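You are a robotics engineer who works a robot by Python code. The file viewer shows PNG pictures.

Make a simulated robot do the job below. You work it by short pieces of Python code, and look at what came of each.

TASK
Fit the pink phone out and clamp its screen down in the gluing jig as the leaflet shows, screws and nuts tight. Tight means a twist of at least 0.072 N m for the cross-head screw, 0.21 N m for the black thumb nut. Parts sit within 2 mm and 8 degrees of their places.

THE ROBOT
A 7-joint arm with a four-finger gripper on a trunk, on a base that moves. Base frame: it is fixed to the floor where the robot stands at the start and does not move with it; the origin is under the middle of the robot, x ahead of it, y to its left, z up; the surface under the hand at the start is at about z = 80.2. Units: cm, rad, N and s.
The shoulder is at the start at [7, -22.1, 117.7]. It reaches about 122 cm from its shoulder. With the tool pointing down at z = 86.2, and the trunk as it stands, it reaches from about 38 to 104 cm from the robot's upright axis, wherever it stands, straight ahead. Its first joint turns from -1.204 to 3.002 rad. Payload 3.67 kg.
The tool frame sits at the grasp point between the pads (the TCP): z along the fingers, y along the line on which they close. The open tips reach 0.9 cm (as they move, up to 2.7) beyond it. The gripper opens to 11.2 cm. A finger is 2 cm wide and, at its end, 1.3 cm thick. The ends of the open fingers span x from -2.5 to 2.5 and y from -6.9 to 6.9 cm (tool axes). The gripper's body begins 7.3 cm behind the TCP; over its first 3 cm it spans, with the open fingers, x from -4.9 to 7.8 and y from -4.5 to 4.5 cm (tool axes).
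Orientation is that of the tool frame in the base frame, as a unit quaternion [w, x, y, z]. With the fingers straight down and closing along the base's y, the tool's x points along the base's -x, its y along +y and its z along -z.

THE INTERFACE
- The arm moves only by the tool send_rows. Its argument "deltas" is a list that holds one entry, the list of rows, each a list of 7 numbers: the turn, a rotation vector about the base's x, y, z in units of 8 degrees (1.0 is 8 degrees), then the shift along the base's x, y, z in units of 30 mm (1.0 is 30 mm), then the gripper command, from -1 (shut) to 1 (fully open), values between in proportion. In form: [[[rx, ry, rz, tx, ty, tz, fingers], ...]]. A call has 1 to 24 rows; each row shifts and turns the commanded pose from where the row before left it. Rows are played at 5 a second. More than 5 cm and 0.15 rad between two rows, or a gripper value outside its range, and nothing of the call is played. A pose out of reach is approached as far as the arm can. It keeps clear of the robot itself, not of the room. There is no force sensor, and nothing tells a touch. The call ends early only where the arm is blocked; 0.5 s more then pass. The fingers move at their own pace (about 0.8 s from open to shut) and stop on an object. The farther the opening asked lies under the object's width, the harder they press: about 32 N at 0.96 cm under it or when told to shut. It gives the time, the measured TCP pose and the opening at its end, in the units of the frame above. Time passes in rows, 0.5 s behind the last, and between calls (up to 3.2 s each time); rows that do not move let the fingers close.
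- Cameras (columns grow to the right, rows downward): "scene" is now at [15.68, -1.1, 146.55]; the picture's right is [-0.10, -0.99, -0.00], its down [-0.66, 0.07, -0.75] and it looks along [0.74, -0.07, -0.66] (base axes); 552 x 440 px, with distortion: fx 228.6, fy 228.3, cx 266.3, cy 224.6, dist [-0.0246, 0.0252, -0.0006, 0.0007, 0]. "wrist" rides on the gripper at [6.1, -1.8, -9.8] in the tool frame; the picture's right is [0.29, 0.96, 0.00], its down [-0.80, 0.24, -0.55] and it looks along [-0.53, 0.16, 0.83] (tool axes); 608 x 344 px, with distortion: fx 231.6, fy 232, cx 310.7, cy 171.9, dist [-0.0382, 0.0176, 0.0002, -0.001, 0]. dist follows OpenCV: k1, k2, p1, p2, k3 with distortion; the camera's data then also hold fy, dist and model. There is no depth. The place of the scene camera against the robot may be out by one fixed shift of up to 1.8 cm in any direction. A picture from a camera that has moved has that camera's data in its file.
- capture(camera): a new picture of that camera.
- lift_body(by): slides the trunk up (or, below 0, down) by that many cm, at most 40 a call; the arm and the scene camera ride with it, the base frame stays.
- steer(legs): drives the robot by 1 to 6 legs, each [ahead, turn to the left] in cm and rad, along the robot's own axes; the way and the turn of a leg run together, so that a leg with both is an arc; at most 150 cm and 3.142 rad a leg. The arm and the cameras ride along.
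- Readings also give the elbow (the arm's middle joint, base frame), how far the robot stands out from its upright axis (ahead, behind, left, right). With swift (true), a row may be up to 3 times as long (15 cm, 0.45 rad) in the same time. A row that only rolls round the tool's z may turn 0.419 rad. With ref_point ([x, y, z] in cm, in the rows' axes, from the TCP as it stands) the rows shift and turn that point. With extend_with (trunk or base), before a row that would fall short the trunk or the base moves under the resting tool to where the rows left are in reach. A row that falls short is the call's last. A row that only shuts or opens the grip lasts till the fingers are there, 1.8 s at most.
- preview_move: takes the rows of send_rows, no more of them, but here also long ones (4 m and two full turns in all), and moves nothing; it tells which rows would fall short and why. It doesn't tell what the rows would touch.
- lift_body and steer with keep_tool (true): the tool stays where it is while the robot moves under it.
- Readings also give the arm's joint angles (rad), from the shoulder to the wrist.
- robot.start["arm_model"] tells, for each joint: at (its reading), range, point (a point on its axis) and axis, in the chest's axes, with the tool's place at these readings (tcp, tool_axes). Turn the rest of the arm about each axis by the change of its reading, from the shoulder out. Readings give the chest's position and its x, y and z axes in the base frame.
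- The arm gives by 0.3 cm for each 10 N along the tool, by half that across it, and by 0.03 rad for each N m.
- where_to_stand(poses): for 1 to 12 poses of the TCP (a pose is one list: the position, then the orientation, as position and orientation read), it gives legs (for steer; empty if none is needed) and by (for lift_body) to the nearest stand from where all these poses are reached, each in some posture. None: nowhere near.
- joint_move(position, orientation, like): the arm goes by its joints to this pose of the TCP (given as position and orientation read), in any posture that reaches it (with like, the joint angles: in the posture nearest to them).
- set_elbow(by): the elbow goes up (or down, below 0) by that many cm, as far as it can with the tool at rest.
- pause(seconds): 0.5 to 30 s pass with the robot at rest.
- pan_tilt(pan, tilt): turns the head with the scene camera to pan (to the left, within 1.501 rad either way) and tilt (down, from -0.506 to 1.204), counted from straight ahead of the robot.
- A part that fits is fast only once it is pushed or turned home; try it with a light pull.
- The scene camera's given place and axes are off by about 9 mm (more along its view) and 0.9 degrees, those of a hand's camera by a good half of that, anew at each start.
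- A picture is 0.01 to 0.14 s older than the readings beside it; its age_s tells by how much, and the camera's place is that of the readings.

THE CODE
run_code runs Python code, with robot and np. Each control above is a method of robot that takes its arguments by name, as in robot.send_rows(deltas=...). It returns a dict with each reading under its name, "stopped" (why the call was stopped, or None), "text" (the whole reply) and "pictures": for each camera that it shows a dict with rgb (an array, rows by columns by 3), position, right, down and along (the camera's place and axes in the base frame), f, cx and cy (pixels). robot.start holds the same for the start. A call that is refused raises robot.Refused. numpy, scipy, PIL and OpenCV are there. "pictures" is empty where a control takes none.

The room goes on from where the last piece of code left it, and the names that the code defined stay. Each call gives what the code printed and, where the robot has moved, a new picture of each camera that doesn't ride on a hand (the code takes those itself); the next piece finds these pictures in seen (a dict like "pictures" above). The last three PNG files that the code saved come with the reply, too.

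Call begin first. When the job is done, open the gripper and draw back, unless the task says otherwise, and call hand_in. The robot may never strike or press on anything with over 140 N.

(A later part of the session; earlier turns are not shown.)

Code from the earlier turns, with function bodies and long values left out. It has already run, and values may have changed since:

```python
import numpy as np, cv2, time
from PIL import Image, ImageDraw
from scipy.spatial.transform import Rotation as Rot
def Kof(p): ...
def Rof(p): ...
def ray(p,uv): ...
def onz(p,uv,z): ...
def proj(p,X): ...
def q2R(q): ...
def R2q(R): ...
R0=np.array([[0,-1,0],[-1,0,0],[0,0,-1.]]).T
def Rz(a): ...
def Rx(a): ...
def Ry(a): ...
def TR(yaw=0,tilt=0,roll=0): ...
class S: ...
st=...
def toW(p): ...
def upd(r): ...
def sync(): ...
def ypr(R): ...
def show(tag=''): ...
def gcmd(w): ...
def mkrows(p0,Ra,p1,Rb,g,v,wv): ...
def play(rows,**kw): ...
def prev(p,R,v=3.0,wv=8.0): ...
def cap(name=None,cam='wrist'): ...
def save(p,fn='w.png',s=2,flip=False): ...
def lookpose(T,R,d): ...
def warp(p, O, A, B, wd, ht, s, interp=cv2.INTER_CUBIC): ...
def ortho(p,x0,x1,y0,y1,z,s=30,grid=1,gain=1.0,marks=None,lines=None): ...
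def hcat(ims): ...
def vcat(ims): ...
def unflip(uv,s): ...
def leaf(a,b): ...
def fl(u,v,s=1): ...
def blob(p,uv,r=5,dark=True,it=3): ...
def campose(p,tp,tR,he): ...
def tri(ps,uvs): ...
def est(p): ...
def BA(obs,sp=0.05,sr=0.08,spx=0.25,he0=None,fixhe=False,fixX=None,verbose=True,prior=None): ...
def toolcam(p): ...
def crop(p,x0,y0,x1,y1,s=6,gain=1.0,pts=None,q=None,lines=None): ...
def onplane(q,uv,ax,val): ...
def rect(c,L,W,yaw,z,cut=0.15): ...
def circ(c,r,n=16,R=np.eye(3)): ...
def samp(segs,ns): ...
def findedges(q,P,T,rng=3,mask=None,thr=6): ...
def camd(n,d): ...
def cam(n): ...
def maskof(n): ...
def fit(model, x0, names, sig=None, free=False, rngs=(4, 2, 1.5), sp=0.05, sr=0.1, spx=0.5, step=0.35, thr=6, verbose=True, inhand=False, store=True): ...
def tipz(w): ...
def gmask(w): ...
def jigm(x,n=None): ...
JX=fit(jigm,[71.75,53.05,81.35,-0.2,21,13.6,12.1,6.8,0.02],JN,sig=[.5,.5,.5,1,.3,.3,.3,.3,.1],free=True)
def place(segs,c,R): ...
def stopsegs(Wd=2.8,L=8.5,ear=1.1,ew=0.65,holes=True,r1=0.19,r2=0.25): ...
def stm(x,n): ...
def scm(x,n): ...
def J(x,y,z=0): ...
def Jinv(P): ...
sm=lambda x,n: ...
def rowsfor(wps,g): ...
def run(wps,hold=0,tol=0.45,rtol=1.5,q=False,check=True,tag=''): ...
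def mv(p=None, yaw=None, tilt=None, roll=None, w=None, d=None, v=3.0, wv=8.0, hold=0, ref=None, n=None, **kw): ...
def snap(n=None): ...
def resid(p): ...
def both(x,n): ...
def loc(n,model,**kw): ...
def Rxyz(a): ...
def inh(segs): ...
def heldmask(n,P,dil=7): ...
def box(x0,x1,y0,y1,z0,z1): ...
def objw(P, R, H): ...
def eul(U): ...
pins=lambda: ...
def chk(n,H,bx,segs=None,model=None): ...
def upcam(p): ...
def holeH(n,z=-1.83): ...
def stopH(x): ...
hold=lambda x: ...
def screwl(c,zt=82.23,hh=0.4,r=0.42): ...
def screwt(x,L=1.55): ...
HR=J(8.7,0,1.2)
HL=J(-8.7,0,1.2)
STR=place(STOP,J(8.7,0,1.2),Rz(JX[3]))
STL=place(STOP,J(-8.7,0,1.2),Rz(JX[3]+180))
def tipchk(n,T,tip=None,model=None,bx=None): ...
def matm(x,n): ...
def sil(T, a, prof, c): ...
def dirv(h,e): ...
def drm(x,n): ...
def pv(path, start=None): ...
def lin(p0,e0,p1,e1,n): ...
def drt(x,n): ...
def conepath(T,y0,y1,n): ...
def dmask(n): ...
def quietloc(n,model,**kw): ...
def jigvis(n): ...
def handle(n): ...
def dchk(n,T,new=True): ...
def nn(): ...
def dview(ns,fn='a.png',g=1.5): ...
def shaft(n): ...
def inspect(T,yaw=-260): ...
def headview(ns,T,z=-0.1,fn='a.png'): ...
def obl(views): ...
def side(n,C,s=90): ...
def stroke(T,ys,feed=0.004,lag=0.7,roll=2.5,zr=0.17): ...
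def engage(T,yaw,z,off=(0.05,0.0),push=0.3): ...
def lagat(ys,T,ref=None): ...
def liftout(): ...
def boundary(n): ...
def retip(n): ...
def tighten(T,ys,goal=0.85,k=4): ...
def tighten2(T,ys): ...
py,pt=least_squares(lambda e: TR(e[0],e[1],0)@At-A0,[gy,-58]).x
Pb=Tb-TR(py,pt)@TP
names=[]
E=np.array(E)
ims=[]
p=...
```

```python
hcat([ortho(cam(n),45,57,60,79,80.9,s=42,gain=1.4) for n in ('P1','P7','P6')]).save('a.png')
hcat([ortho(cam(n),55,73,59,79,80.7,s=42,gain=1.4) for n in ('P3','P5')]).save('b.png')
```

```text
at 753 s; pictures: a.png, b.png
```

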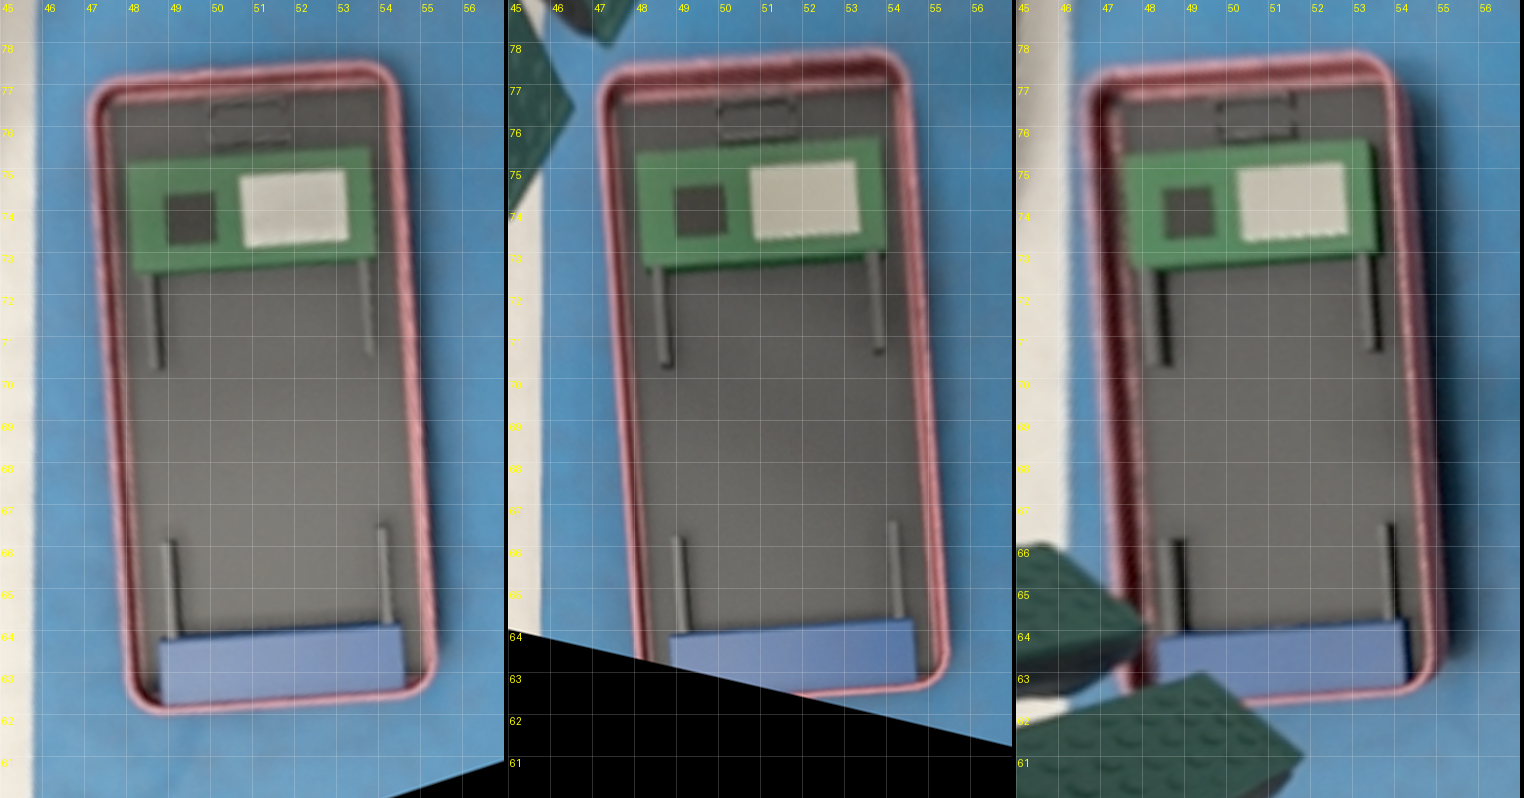

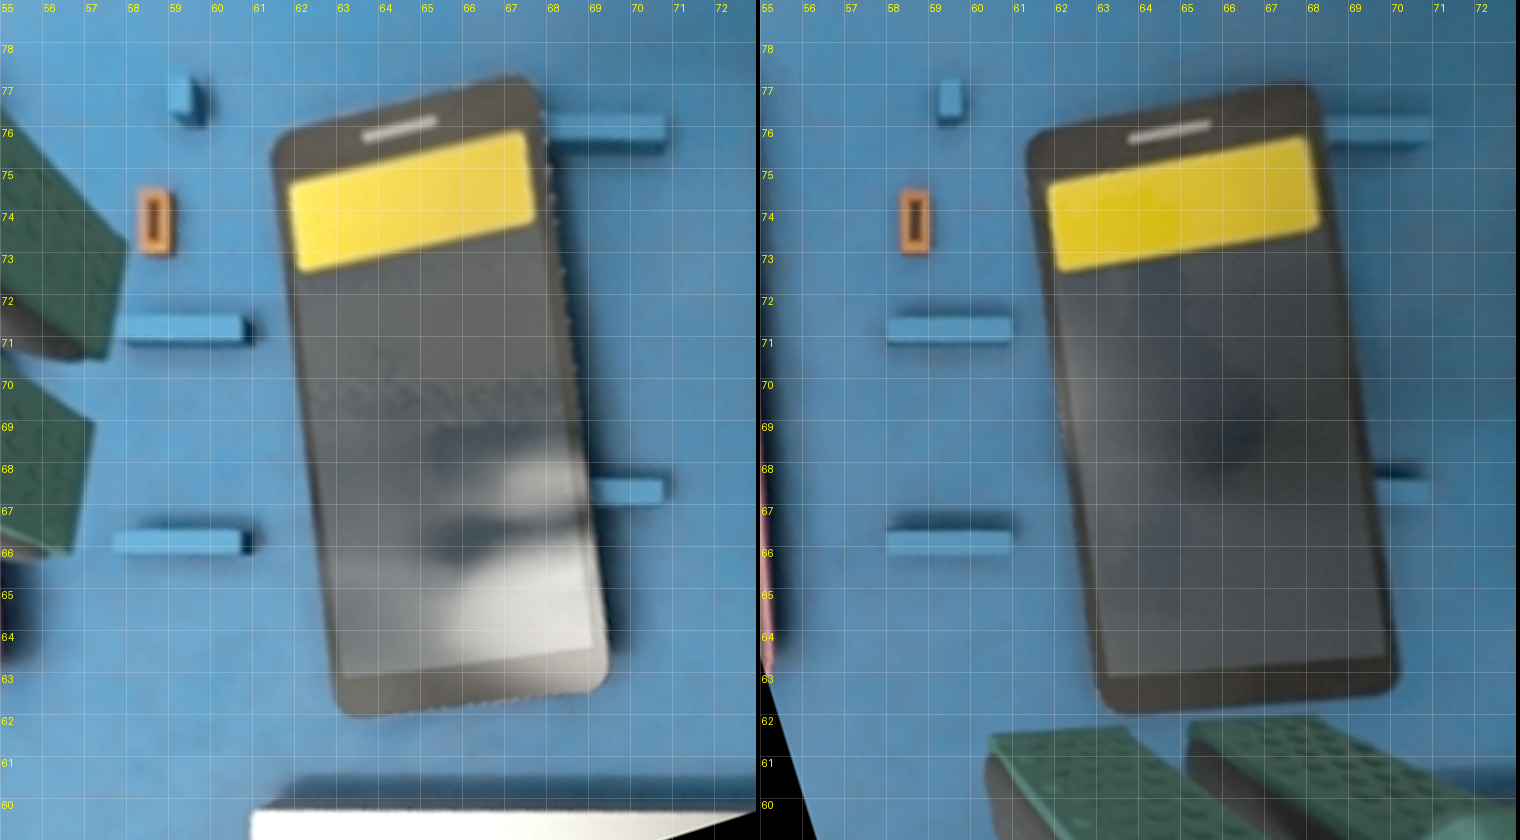

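```python
def R2(c,L,W,z,cut=0.15,sides=(0,1,2,3)):
    S=rect(c,L,W,0,z,cut); return [S[i] for i in sides]
def phone_local(d):
    # d: W,L,zrim, can(cx,cy,w,l,z), blue(y_far,w,z), green(y_far,w,z)
    S=R2((0,0),d[0],d[1],d[2],cut=0.9)
    S+=R2((d[3],d[4]),d[5],d[6],d[7],cut=0.1)
    S+=[np.array([(-2.2,d[8],d[10]),(2.2,d[8],d[10])])]
    S+=R2((d[11],d[12]),d[13],d[14],d[15],cut=0.1)
    return S
d0=[7.2,14.7,1.05, 0.95,4.05,2.5,1.65,0.85, -5.8,5.75,0.9, -1.55,3.95,1.2,1.2,0.85]
def phm(x,n):
    S=place(phone_local(x[3:]),(x[0],x[1],80.25),Rz(x[2]))
    # only rim edges on the side away from the camera are true silhouettes of the rim's top
    c=Rz(-x[2])@(st.pics[n]['position']-[51.2,69.8,0]); keep=[c[1]>-7.3,c[0]<3.6,c[1]<7.3,c[0]>-3.6]
    return [s for i,s in enumerate(S) if i>3 or keep[i]]
PN=['P0','P1','P2','P4','P6','P7']
x=fit(phm,[51.2,69.8,3.6]+d0,PN,sig=[.3,.3,1]+[.3]*16,free=True,rngs=(4,2.5,1.5),step=0.25)
PX=x[:3]; PD=x[3:]
hcat([crop(st.pics[n],*bx,4,1.4,q=cam(n),lines=phm(x,n)) for n,bx in (('P1',(205,110,335,330)),('P6',(170,90,390,240)))]).save('a.png')
```

```text
fit [51.421 69.738  3.918  7.05  14.392  1.3    0.928  4.107  2.414  1.636  1.228 -5.698  5.75   1.057 -1.478  4.022  1.195  1.19   1.225] sd [0.027 0.026 0.055 0.027 0.051 0.06  0.008 0.018 0.014 0.011 0.06  0.021 0.3   0.07  0.01  0.02  0.013 0.015 0.063]
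   P0 n 184 med 0.05 [ 0.015 -0.082  0.034 -0.027  0.01  -0.015]
   P1 n 154 med 0.10 [-0.032  0.025 -0.017  0.019  0.015 -0.02 ]
   P2 n 77 med 0.11 [ 0.012  0.004 -0.002  0.064 -0.056 -0.009]
   P4 n 130 med 0.07 [ 0.008  0.022 -0.024 -0.001 -0.03  -0.027]
   P6 n 131 med 0.09 [ 0.016 -0.013 -0.031 -0.028  0.013 -0.031]
   P7 n 190 med 0.06 [-0.025  0.045  0.007 -0.008  0.016 -0.052]
at 753 s; pictures: a.png
```

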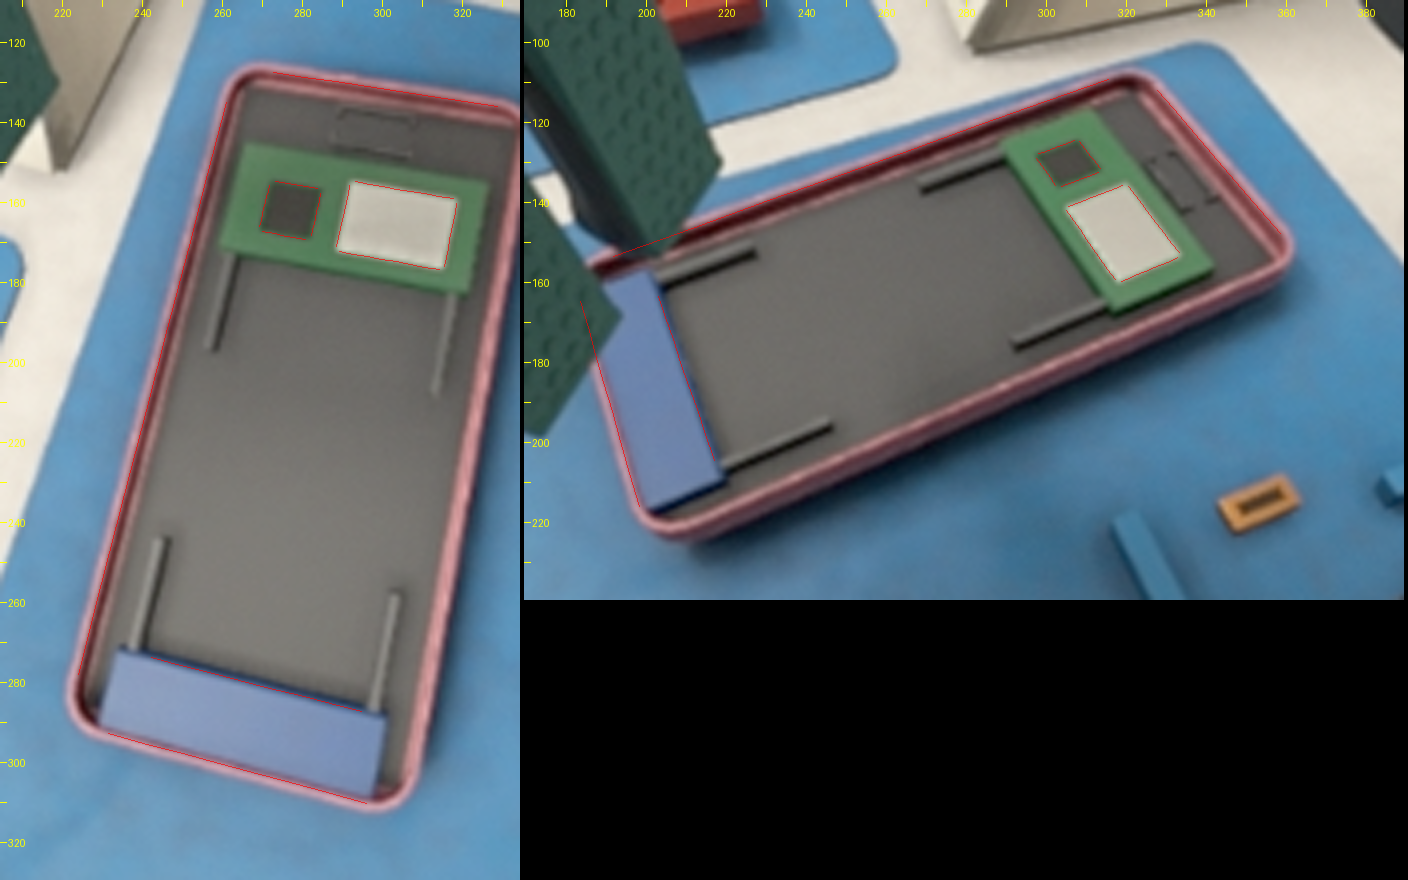

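```python
_fe=findedges
CH={'f':None}
def findedges(q,P,T,rng=3,mask=None,thr=6):
    if CH['f'] is not None:
        q=dict(q); g=CH['f'](q['rgb'].astype(np.float32)); q['rgb']=np.stack([g,g,g],-1)
    return _fe(q,P,T,rng,mask,thr)
def blueness(a): return 200*np.clip((a[...,2]-a[...,0])/(a.sum(2)+20),0.02,0.2)*3
def inner(x,n): 
    S=place(phone_local(np.r_[PD[:3],x[3:]]),(x[0],x[1],80.25),Rz(x[2])); return S[4:]
PN2=PN+['A1','C5','C7','F7','C4']
xi=fit(inner,np.r_[PX,PD[3:]],PN2,sig=[.01,.01,1]+[.3]*13,free=True,rngs=(3,2,1.5),step=0.2)
def rim(x,n):
    S=rect(x[:2],x[4],x[5],x[2],x[3],cut=0.9); c=Rz(-x[2])@(st.pics[n]['position']-[51.3,69.8,0]); keep=[c[1]>-7.3,c[0]<3.6,c[1]<7.3,c[0]>-3.6]
    return [s for s,k in zip(S,keep) if k]
CH['f']=blueness
xr=fit(rim,[51.42,69.74,3.9,81.5,7.25,14.6],PN2+['B5','C3'],rngs=(3,2,1.5),step=0.25,thr=4)
CH['f']=None
hcat([crop(st.pics[n],*bx,4,1.4,q=cam(n),lines=rim(xr,n)+inner(xi,n)) for n,bx in (('P1',(205,110,335,330)),('P6',(170,90,390,240)))]).save('a.png')
```

```text
fit [51.421 69.738  4.092  0.936  4.077  2.417  1.646  1.255 -5.708  5.75   1.295 -1.468  4.005  1.193  1.181  1.241] sd [0.01  0.01  0.119 0.025 0.035 0.011 0.009 0.046 0.021 0.3   0.038 0.029 0.037 0.012 0.014 0.05 ]
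   P0 n 74 med 0.09 [-0.012 -0.021 -0.033 -0.039  0.009 -0.004]
   P1 n 74 med 0.06 [-0.028 -0.008  0.006  0.002  0.018  0.005]
   P2 n 40 med 0.11 [ 0.043 -0.037  0.086 -0.038  0.03   0.023]
   P4 n 52 med 0.18 [ 0.01  -0.008  0.023  0.008 -0.002  0.   ]
   P6 n 74 med 0.04 [ 0.009 -0.029 -0.029 -0.024 -0.013  0.019]
   P7 n 74 med 0.05 [-0.026  0.048 -0.012  0.014  0.009 -0.023]
   A1 n 74 med 0.10 [-0.009  0.039 -0.086 -0.075 -0.028  0.001]
   C5 n 22 med 0.06 [-0.001  0.015  0.014  0.014 -0.005  0.006]
   C7 n 74 med 0.12 [ 0.    -0.016  0.006  0.02  -0.001  0.016]
   F7 n 74 med 0.11 [ 0.016 -0.022  0.004  0.037 -0.012 -0.009]
   C4 n 22 med 0.05 [-0.003  0.041  0.014  0.048  0.001  0.008]
fit [51.36  69.724  3.955 81.687  7.266 14.758] sd [0.002 0.004 0.025 0.009 0.006 0.012]
   P0 n 123 med 0.12 
   P1 n 144 med 0.23 
   P2 n 44 med 0.54 
   P4 n 86 med 0.11 
   P6 n 65 med 0.07 
   P7 n 127 med 0.15 
   A1 n 72 med 0.08 
   C5 n 71 med 0.27 
   C7 n 48 med 0.19 
   F7 n 72 med 0.17 
   C4 n 26 med 0.29 
   B5 n 54 med 0.40 
   C3 n 62 med 0.75
at 753 s; pictures: a.png
```

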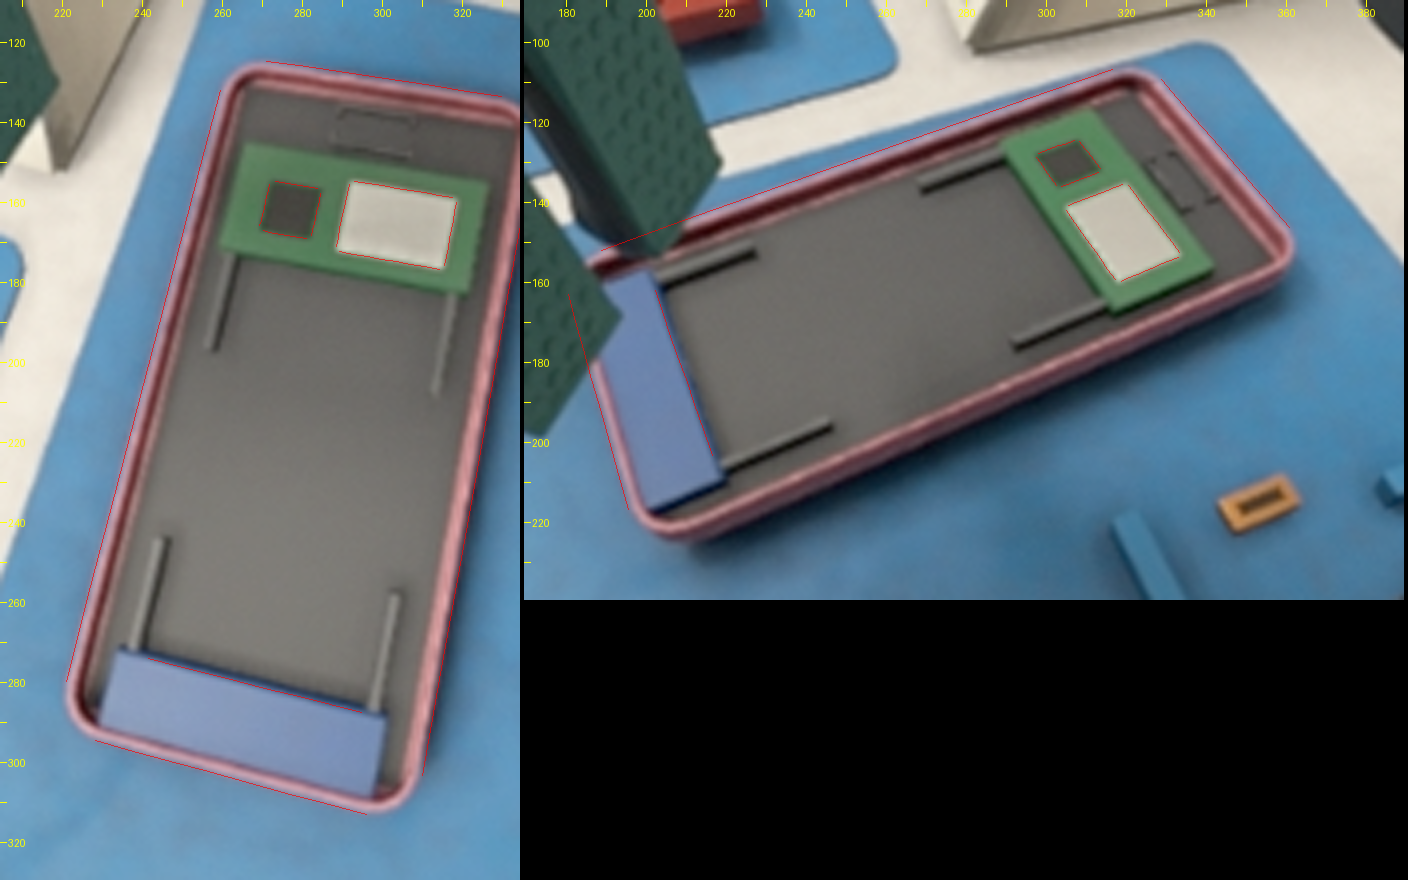

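```python
PC=np.array([51.36,69.724,0]); PY=3.955
def vplane(n,C,a,wd=8,z0=79.8,z1=82.4,s=90,g=1.4):
    q=cam(n); O=np.array([C[0],C[1],z1])-a*wd/2
    im=warp(q,O,a,(0,0,-1),wd,z1-z0,s); im=Image.fromarray((255*(im/255.)**(1/g)).astype(np.uint8)); dr=ImageDraw.Draw(im,'RGBA')
    for z in np.arange(np.ceil(z0*2)/2,z1,0.5): dr.line([(0,(z1-z)*s),(wd*s,(z1-z)*s)],fill=(255,255,0,70)); dr.text((2,(z1-z)*s),'%g'%z,fill=(255,255,0,255))
    return im
ux,uy=Rz(PY)[:,0],Rz(PY)[:,1]
vcat([hcat([vplane(n,PC-uy*7.3,ux) for n in ('G1','C8')]),hcat([vplane('P6',PC+ux*3.58,uy),vplane('C6',PC-uy*7.3,ux)]),hcat([vplane('G10',PC-uy*7.3,ux),vplane('P3',PC+ux*3.58-uy*4,uy)])]).save('a.png')
```

```text
at 753 s; pictures: a.png
```

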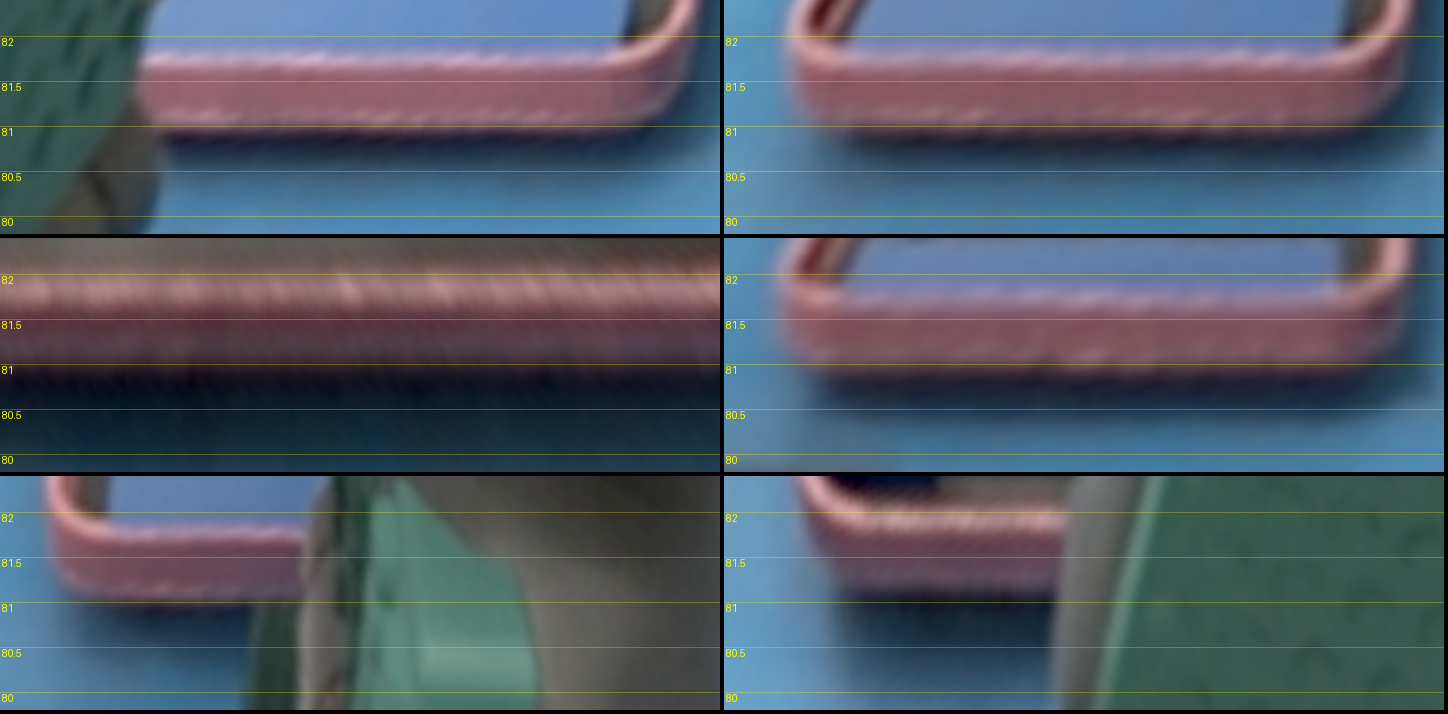

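```python
def greenrect(): return R2((0.0,4.0),5.6,2.6,1.22,cut=0.2)
# phone-local model: origin at the centre of the rim's top
INN=[ (np.asarray(s)-[PC[0],PC[1],81.68])@Rz(PY) for s in inner(xi,0)]
def phoneW(c,yaw,R=None): return place(INN,c,Rz(yaw) if R is None else R)
PH0=np.array([PC[0],PC[1],81.68])
Pp=PH0-uy*3.3; Pp[2]=81.12+tipz(7.16)
mv(Pp+[0,0,5],PY,0,0,w=8.5,hold=2,q=True)
mv(Pp+[0,0,2],v=1,hold=2,q=True); snap('Q0'); P,R=loc('Q0',phoneW(PH0,PY))
mv(d=(Pp[0]-P[0],Pp[1]-P[1],Pp[2]-st.cp[2]),v=0.5,hold=2,q=True); snap('Q1'); P,R=loc('Q1',phoneW(PH0,PY)); print(P-Pp)
crop(st.pics['Q1'],130,40,470,344,3.3,1.3,q=cam('Q1'),lines=phoneW(PH0,PY)+rect(PH0,7.16,14.6,PY,81.68,.9)).save('a.png')
```

```text
Q0 n 37 med 0.07 [ 0.052  0.084 -0.104 -0.046 -0.012 -0.01 ]
Q0 true [51.693 66.546 85.07 ] [ 3.84 -0.04  0.06] true-cmd [ 0.106  0.114 -0.087]
   Q1 n 37 med 0.08 [ 0.025  0.092 -0.072 -0.044 -0.002 -0.002]
Q1 true [51.502 66.404 83.058] [3.85 0.05 0.1 ] true-cmd [ 0.02   0.085 -0.1  ]
[-0.086 -0.028 -0.1  ]
at 757 s; pictures: scene, a.png
```

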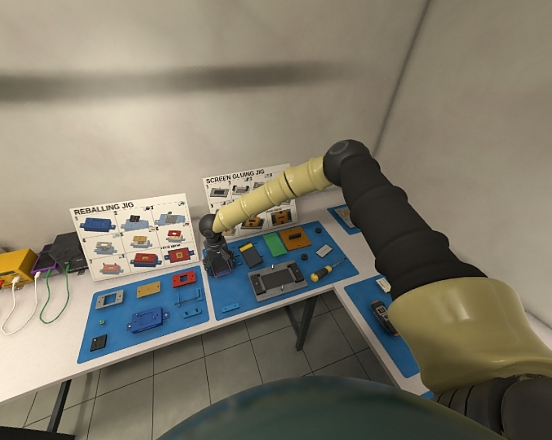

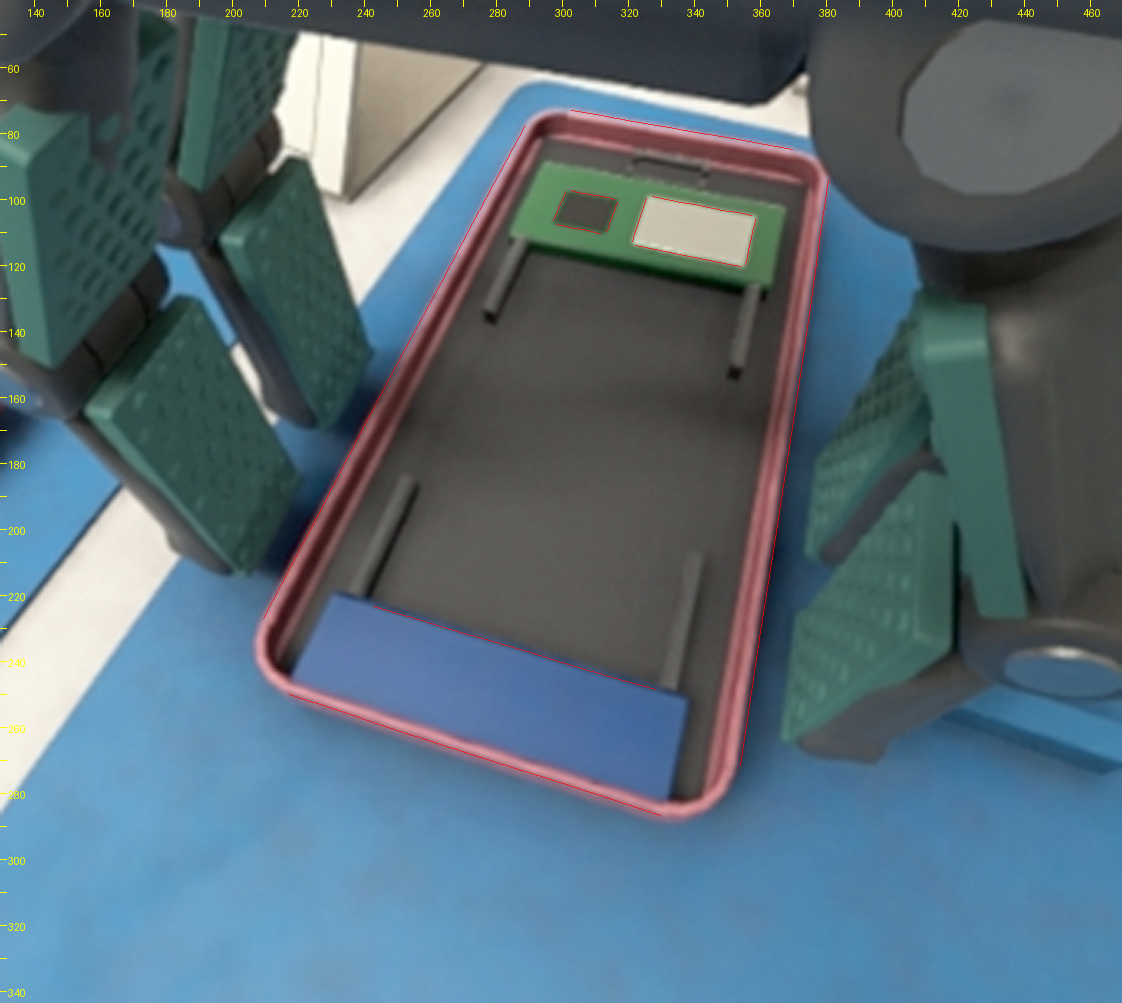

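```python
mv(d=(0.08,0.02,0.16),w=7.5,hold=2,q=True)
mv(w=6.5,hold=3); snap('Q2')
mv(d=(0,0,1),v=0.4,q=True); mv(d=(0,0,4),v=1.2,hold=1); snap('Q3')
def phfull(): return INN
def nomask(n): st.pics[n]['mask']=np.zeros((344,608),bool)
nomask('Q3')
H=fit(inh(INN),[0,3.3,-1.55,0,0,0],['Q3'],sig=[.3,.3,.07,1,.5,.5],inhand=True,thr=4,step=0.15)
crop(st.pics['Q3'],130,40,470,344,3.3,1.3,q=toolcam(st.pics['Q3']),lines=inh(INN+rect((0,0),7.16,14.6,0,0,.9))(H,0)).save('a.png')
```

```text
p [51.536 66.406 83.31 ] err [-0.026  0.068 -0.008] ypr [3.9 0.6 0.2] rerr [ 0.54  0.19 -0.07] w 7.13 j [ 1.63  0.37  0.94  1.56  1.63  0.96 -2.04] t 759.8 
 p [51.563 66.345 88.24 ] err [ 0.002  0.007 -0.078] ypr [ 3.9  0.5 -0.2] rerr [ 0.55 -0.17 -0.07] w 7.13 j [ 1.69  0.39  0.96  1.61  1.67  1.   -2.04] t 762.2 
fit [ 0.008  3.288 -1.603 -0.015 -0.228  0.001] sd [0.02  0.021 0.04  0.245 0.309 0.354]
   Q3 n 99 med 0.08
at 762 s; pictures: scene, a.png
```

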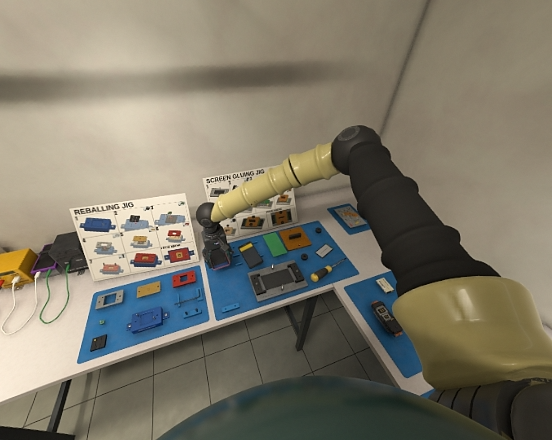

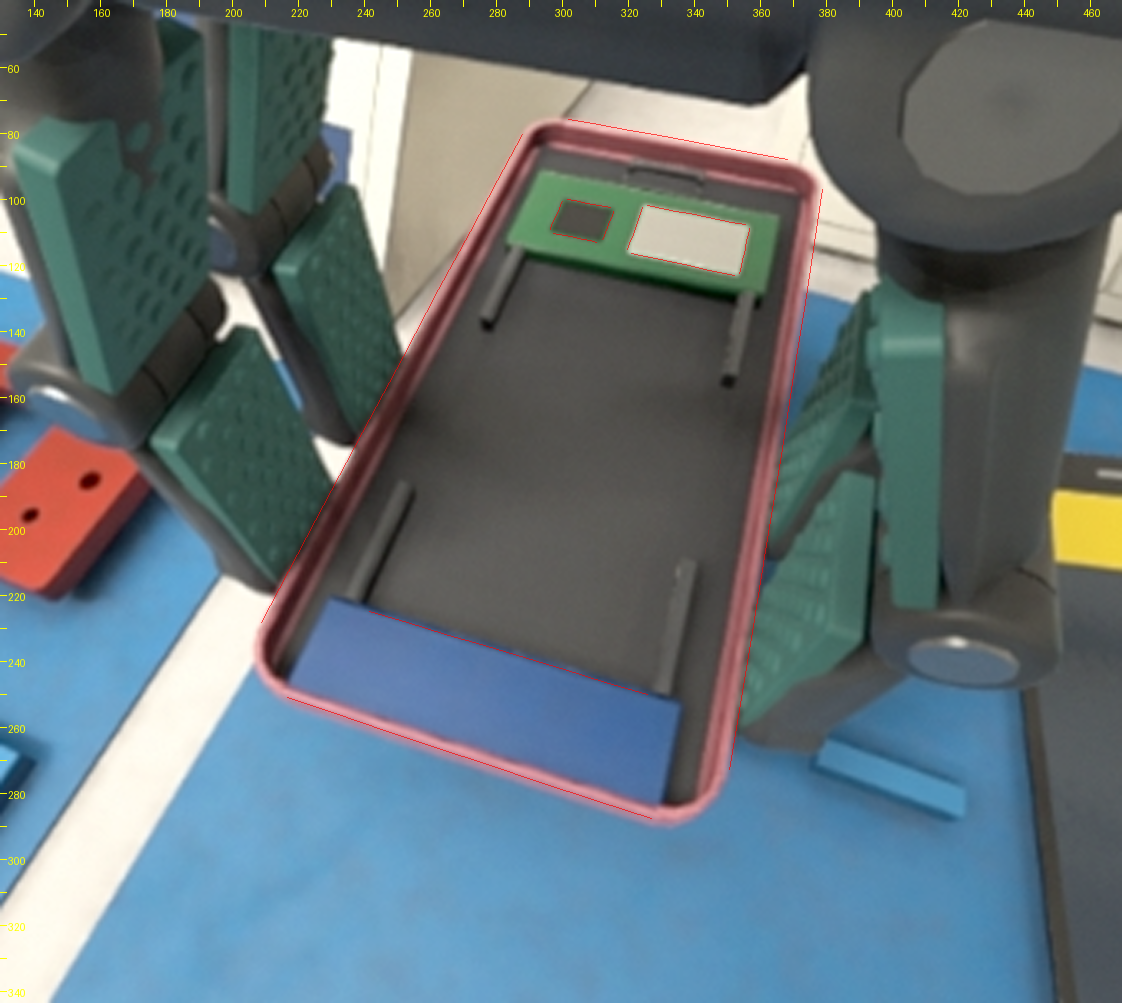

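```python
REFP=R0.T@H[:3]
BP=box(-3.6,3.6,-4.05,10.65,-2.4,-1.55)
def jigmodel():
    S=jigvis(0)[:2]+jigvis(0)[6:]
    for sx in (-1,1):
        S+=circ(J(sx*8.7,0,1.2+0.33),0.4,10)[:0]
    return S
mv(J(0,0,6.5),JX[3]-90,-0.3,0,ref=REFP,q=True)
mv(J(0,0,2.4),ref=REFP,v=1,hold=2)
c,e=chk('Q4',H,BP,model=jigmodel())
crop(st.pics['Q4'],100,30,500,344,3.3,1.4,q=cam('Q4'),lines=jigmodel()+STR[1:6]+STL[1:6]).save('a.png')
```

```text
p [68.65  53.087 85.2  ] err [ 0.109  0.038 -0.135] ypr [-90.2   0.1  -0.2] rerr [-0.21 -0.4  -0.03] w 7.13 j [ 1.78  0.72  0.77  1.98  1.44  0.91 -0.32] t 766.5 
Q4 true [68.57  53.147 85.139] [-90.25   0.13  -0.26] true-cmd [ 0.029  0.098 -0.196]
   obj [0.041 0.088 2.229] [-90.07  -0.1   -0.26]
at 767 s; pictures: scene, a.png
```

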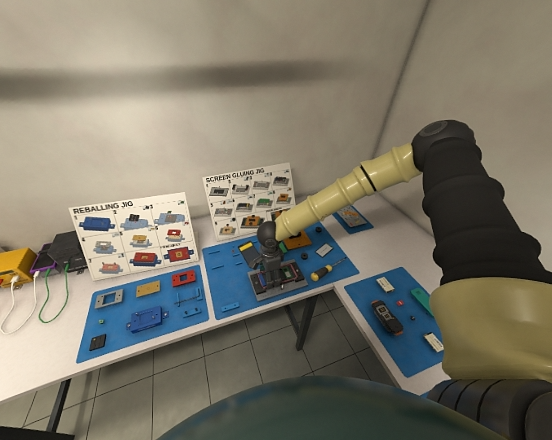

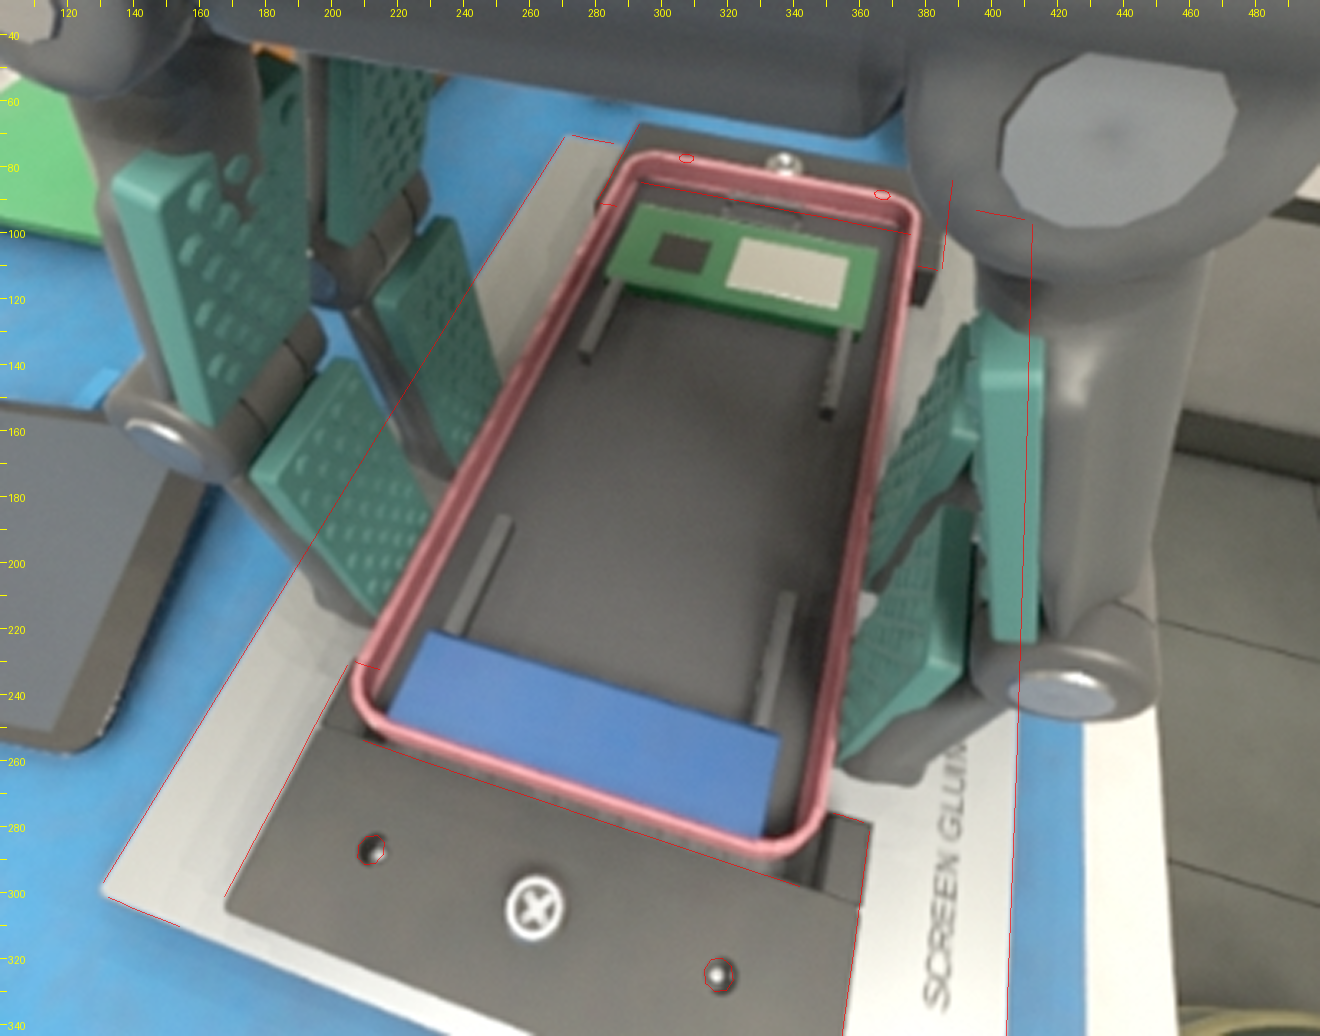

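```python
mv(d=(0.02-c[0],-0.01-c[1],-0.15),v=0.2,hold=1,q=True); c,e=chk('Q5',H,BP,model=jigmodel())
mv(d=((0.02-c[0])*.7,(-0.01-c[1])*.7,1.65-c[2]),v=0.15,hold=1,q=True); c,e=chk('Q6',H,BP,model=jigmodel())
nomask('Q6'); H2=fit(inh(INN),H,['Q6'],sig=[.3,.3,.07,1,2,2],inhand=True,thr=4,step=0.15)
crop(st.pics['Q6'],100,30,500,344,3.3,1.4).save('a.png')
```

```text
Q5 true [68.569 53.096 84.936] [-90.25   0.15  -0.32] true-cmd [ 0.048  0.144 -0.25 ]
   obj [0.04  0.035 2.026] [-90.07  -0.08  -0.32]
Q6 true [68.482 53.055 84.694] [-90.23   0.21  -0.26] true-cmd [-0.025  0.135 -0.115]
   obj [-0.045 -0.004  1.788] [-90.05  -0.02  -0.26]
fit [-0.007  3.291 -1.611 -0.186 -0.194 -0.102] sd [0.024 0.026 0.05  0.282 0.392 0.492]
   Q6 n 99 med 0.06
at 768 s; pictures: scene, a.png
```

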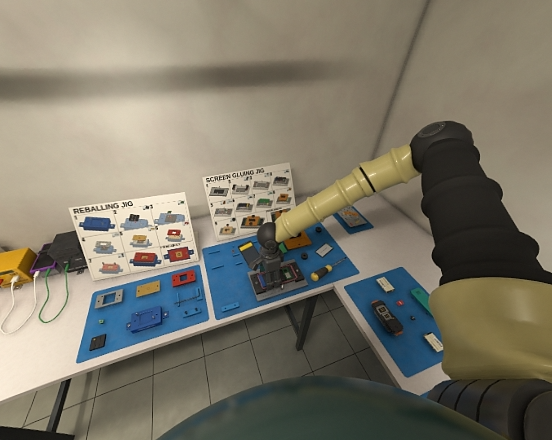

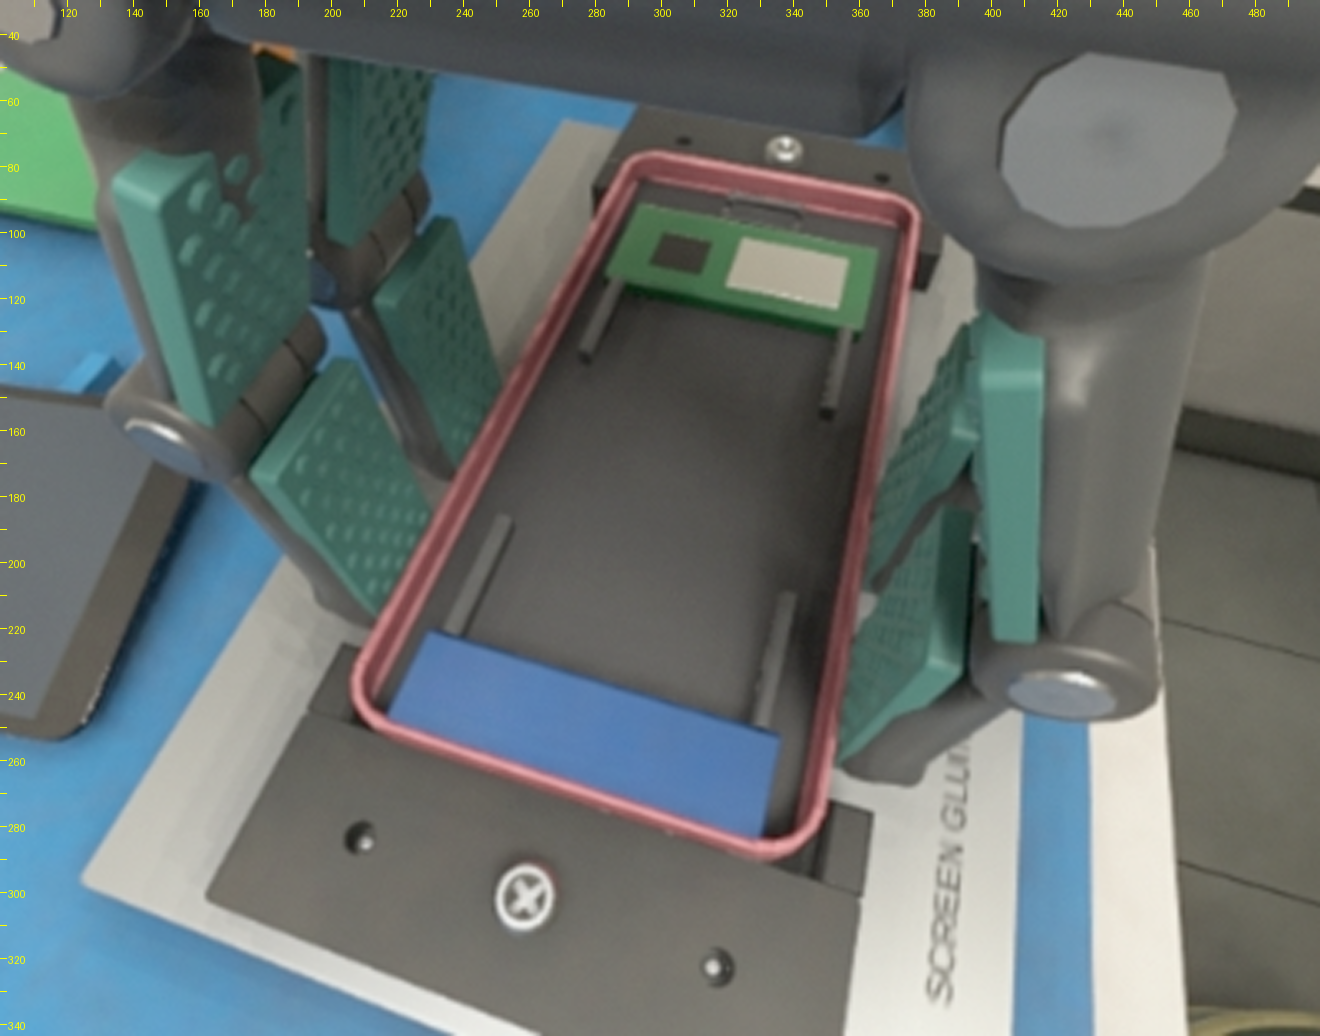

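```python
mv(d=(0.03,0,-0.35),v=0.15,hold=1,q=True); c,e=chk('Q7',H,BP,model=jigmodel())
if c[2]<1.55:
    mv(d=(0,0,0.9-c[2]),v=0.15,hold=1,q=True); c,e=chk('Q8',H,BP,model=jigmodel())
    mv(d=(0,0,-0.15),v=0.15,hold=1); c,e=chk('Q9',H,BP,model=jigmodel())
    nomask('Q9'); H2=fit(inh(INN),H,['Q9'],sig=[.3,.3,.07,1,2,2],inhand=True,thr=4,step=0.15)
    crop(st.pics['Q9'],100,30,500,344,3.3,1.4).save('a.png')
```

```text
Q7 true [68.51  53.038 84.294] [-90.09   0.22  -0.31] true-cmd [-0.027  0.118 -0.165]
   obj [-0.017 -0.014  1.389] [-89.91  -0.    -0.31]
Q8 true [68.52  53.044 83.879] [-90.06   0.22  -0.32] true-cmd [-0.017  0.124 -0.091]
   obj [-0.007 -0.007  0.974] [-89.89  -0.01  -0.32]
 p [68.632 52.985 83.79 ] err [ 0.095  0.065 -0.03 ] ypr [-90.1   0.4  -0.1] rerr [-0.06 -0.71  0.08] w 7.13 j [ 1.76  0.71  0.76  1.97  1.42  0.9  -0.3 ] t 770.4 
Q9 true [68.5   53.032 83.828] [-90.14   0.5   -0.1 ] true-cmd [-0.037  0.111  0.008]
   obj [-0.019 -0.017  0.939] [-89.96   0.28  -0.1 ]
fit [-0.006  3.291 -1.611 -0.194 -0.179 -0.055] sd [0.023 0.026 0.05  0.281 0.391 0.492]
   Q9 n 99 med 0.06
at 770 s; pictures: scene, a.png
```

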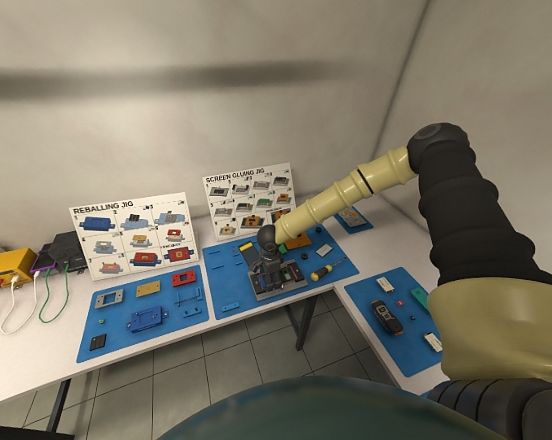

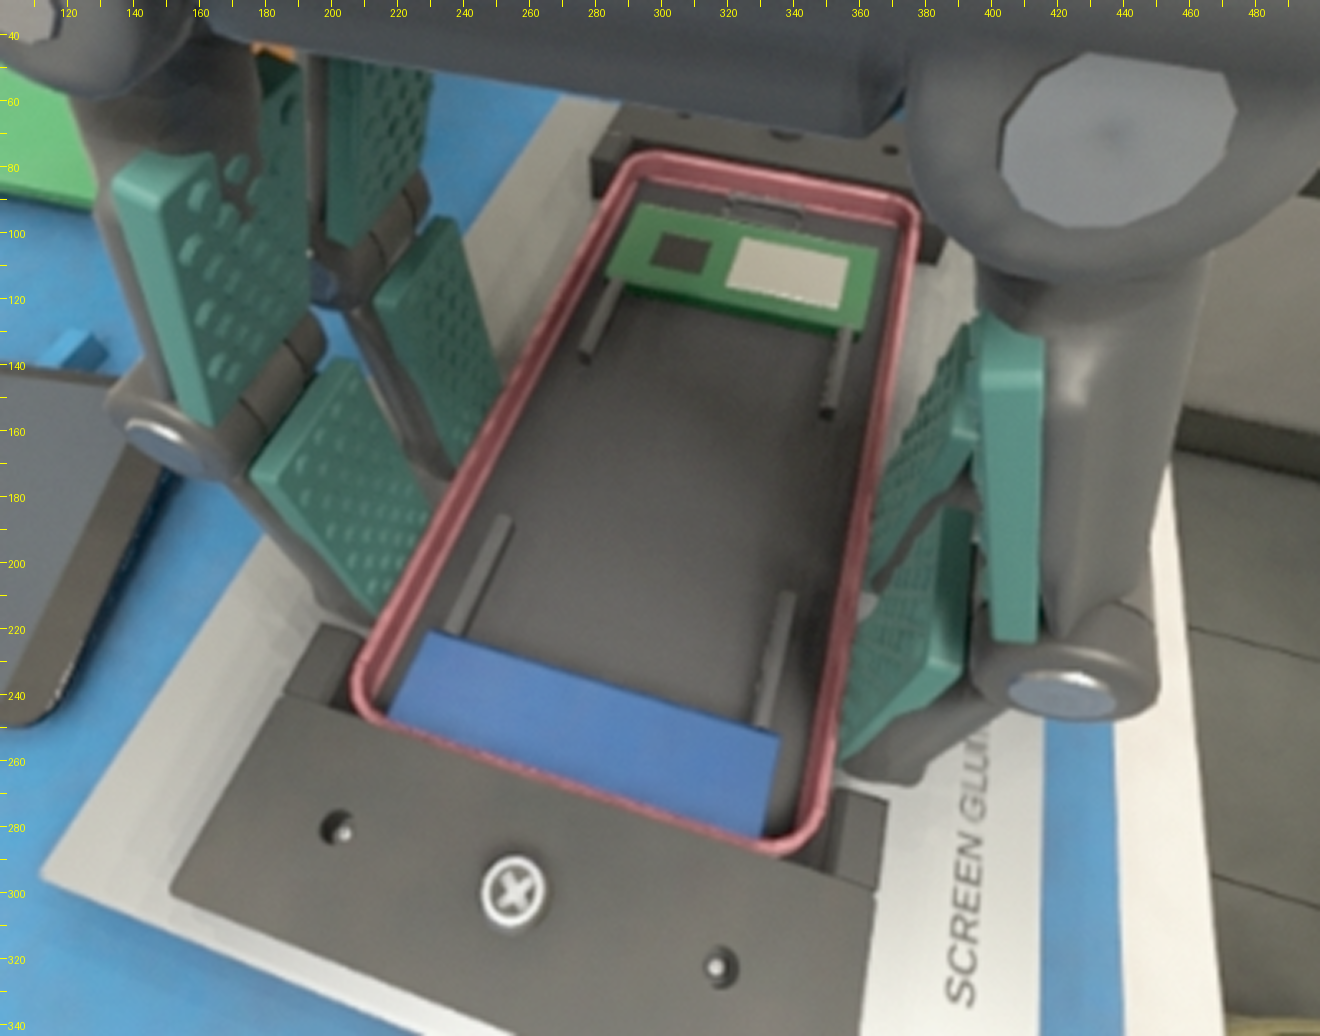

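```python
mv(d=(0,0,0.12),q=True)
mv(w=8.0,hold=3,q=True)
mv(d=(0,0,3.5),v=0.7,hold=1,q=True)
mv(d=(0,0,1),w=11.2,hold=2,q=True)
names=[]
for i,(P,yaw,tilt) in enumerate([((72,53,87),-90,-10),((78,53,85.8),-90,-15),((78,52,85.8),0,-10),((71,51,88),0,-15),((76,53,86),50,0),((77,55,86),-180,-10),((70,55,88),-180,-15)]):
    mv(P,yaw,tilt,0,hold=2,q=True); n='U%d'%i; p=snap(n); names.append(n)
x=fit(lambda x,n: jigmodel()+phoneW(x[:3],0,Rxyz(x[3:])),list(J(0,0,0.92))+[JX[3]-90,0,0],names,free=True,sp=.1,sr=.15,thr=4,step=0.25,sig=[.3,.3,.3,1,1,1]); print(Jinv(x[:3]))
PJ=x.copy()
vcat([ortho(cam(n),63.5,80.5,48.5,57.5,81.75,s=80,gain=1.7,grid=0) for n in ('U3','U6')]).save('a.png')
hcat([ortho(cam(n),76.5,80,50.5,55.5,81.85,s=110,gain=1.9,grid=0.5) for n in ('U1','U2','U4','U5')]).save('b.png')
```

```text
fit [ 71.84   53.021  82.207 -90.093   0.598   0.28 ] sd [0.007 0.01  0.01  0.13  0.115 0.283]
   U0 n 173 med 0.04 [-0.025  0.041 -0.196  0.057  0.008 -0.067]
   U1 n 130 med 0.06 [-0.014  0.076 -0.102  0.045 -0.038  0.011]
   U2 n 185 med 0.06 [ 0.024  0.011 -0.062  0.094 -0.076  0.004]
   U3 n 181 med 0.06 [ 0.032  0.12  -0.077 -0.    -0.118  0.05 ]
   U4 n 149 med 0.13 [ 0.038  0.093 -0.148  0.039  0.128  0.073]
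   U5 n 167 med 0.08 [-0.005  0.199 -0.037  0.112  0.124 -0.07 ]
   U6 n 187 med 0.05 [ 0.047  0.165 -0.115  0.039  0.099  0.089]
[ 0.019 -0.009  0.892]
at 792 s; pictures: scene, a.png, b.png
```

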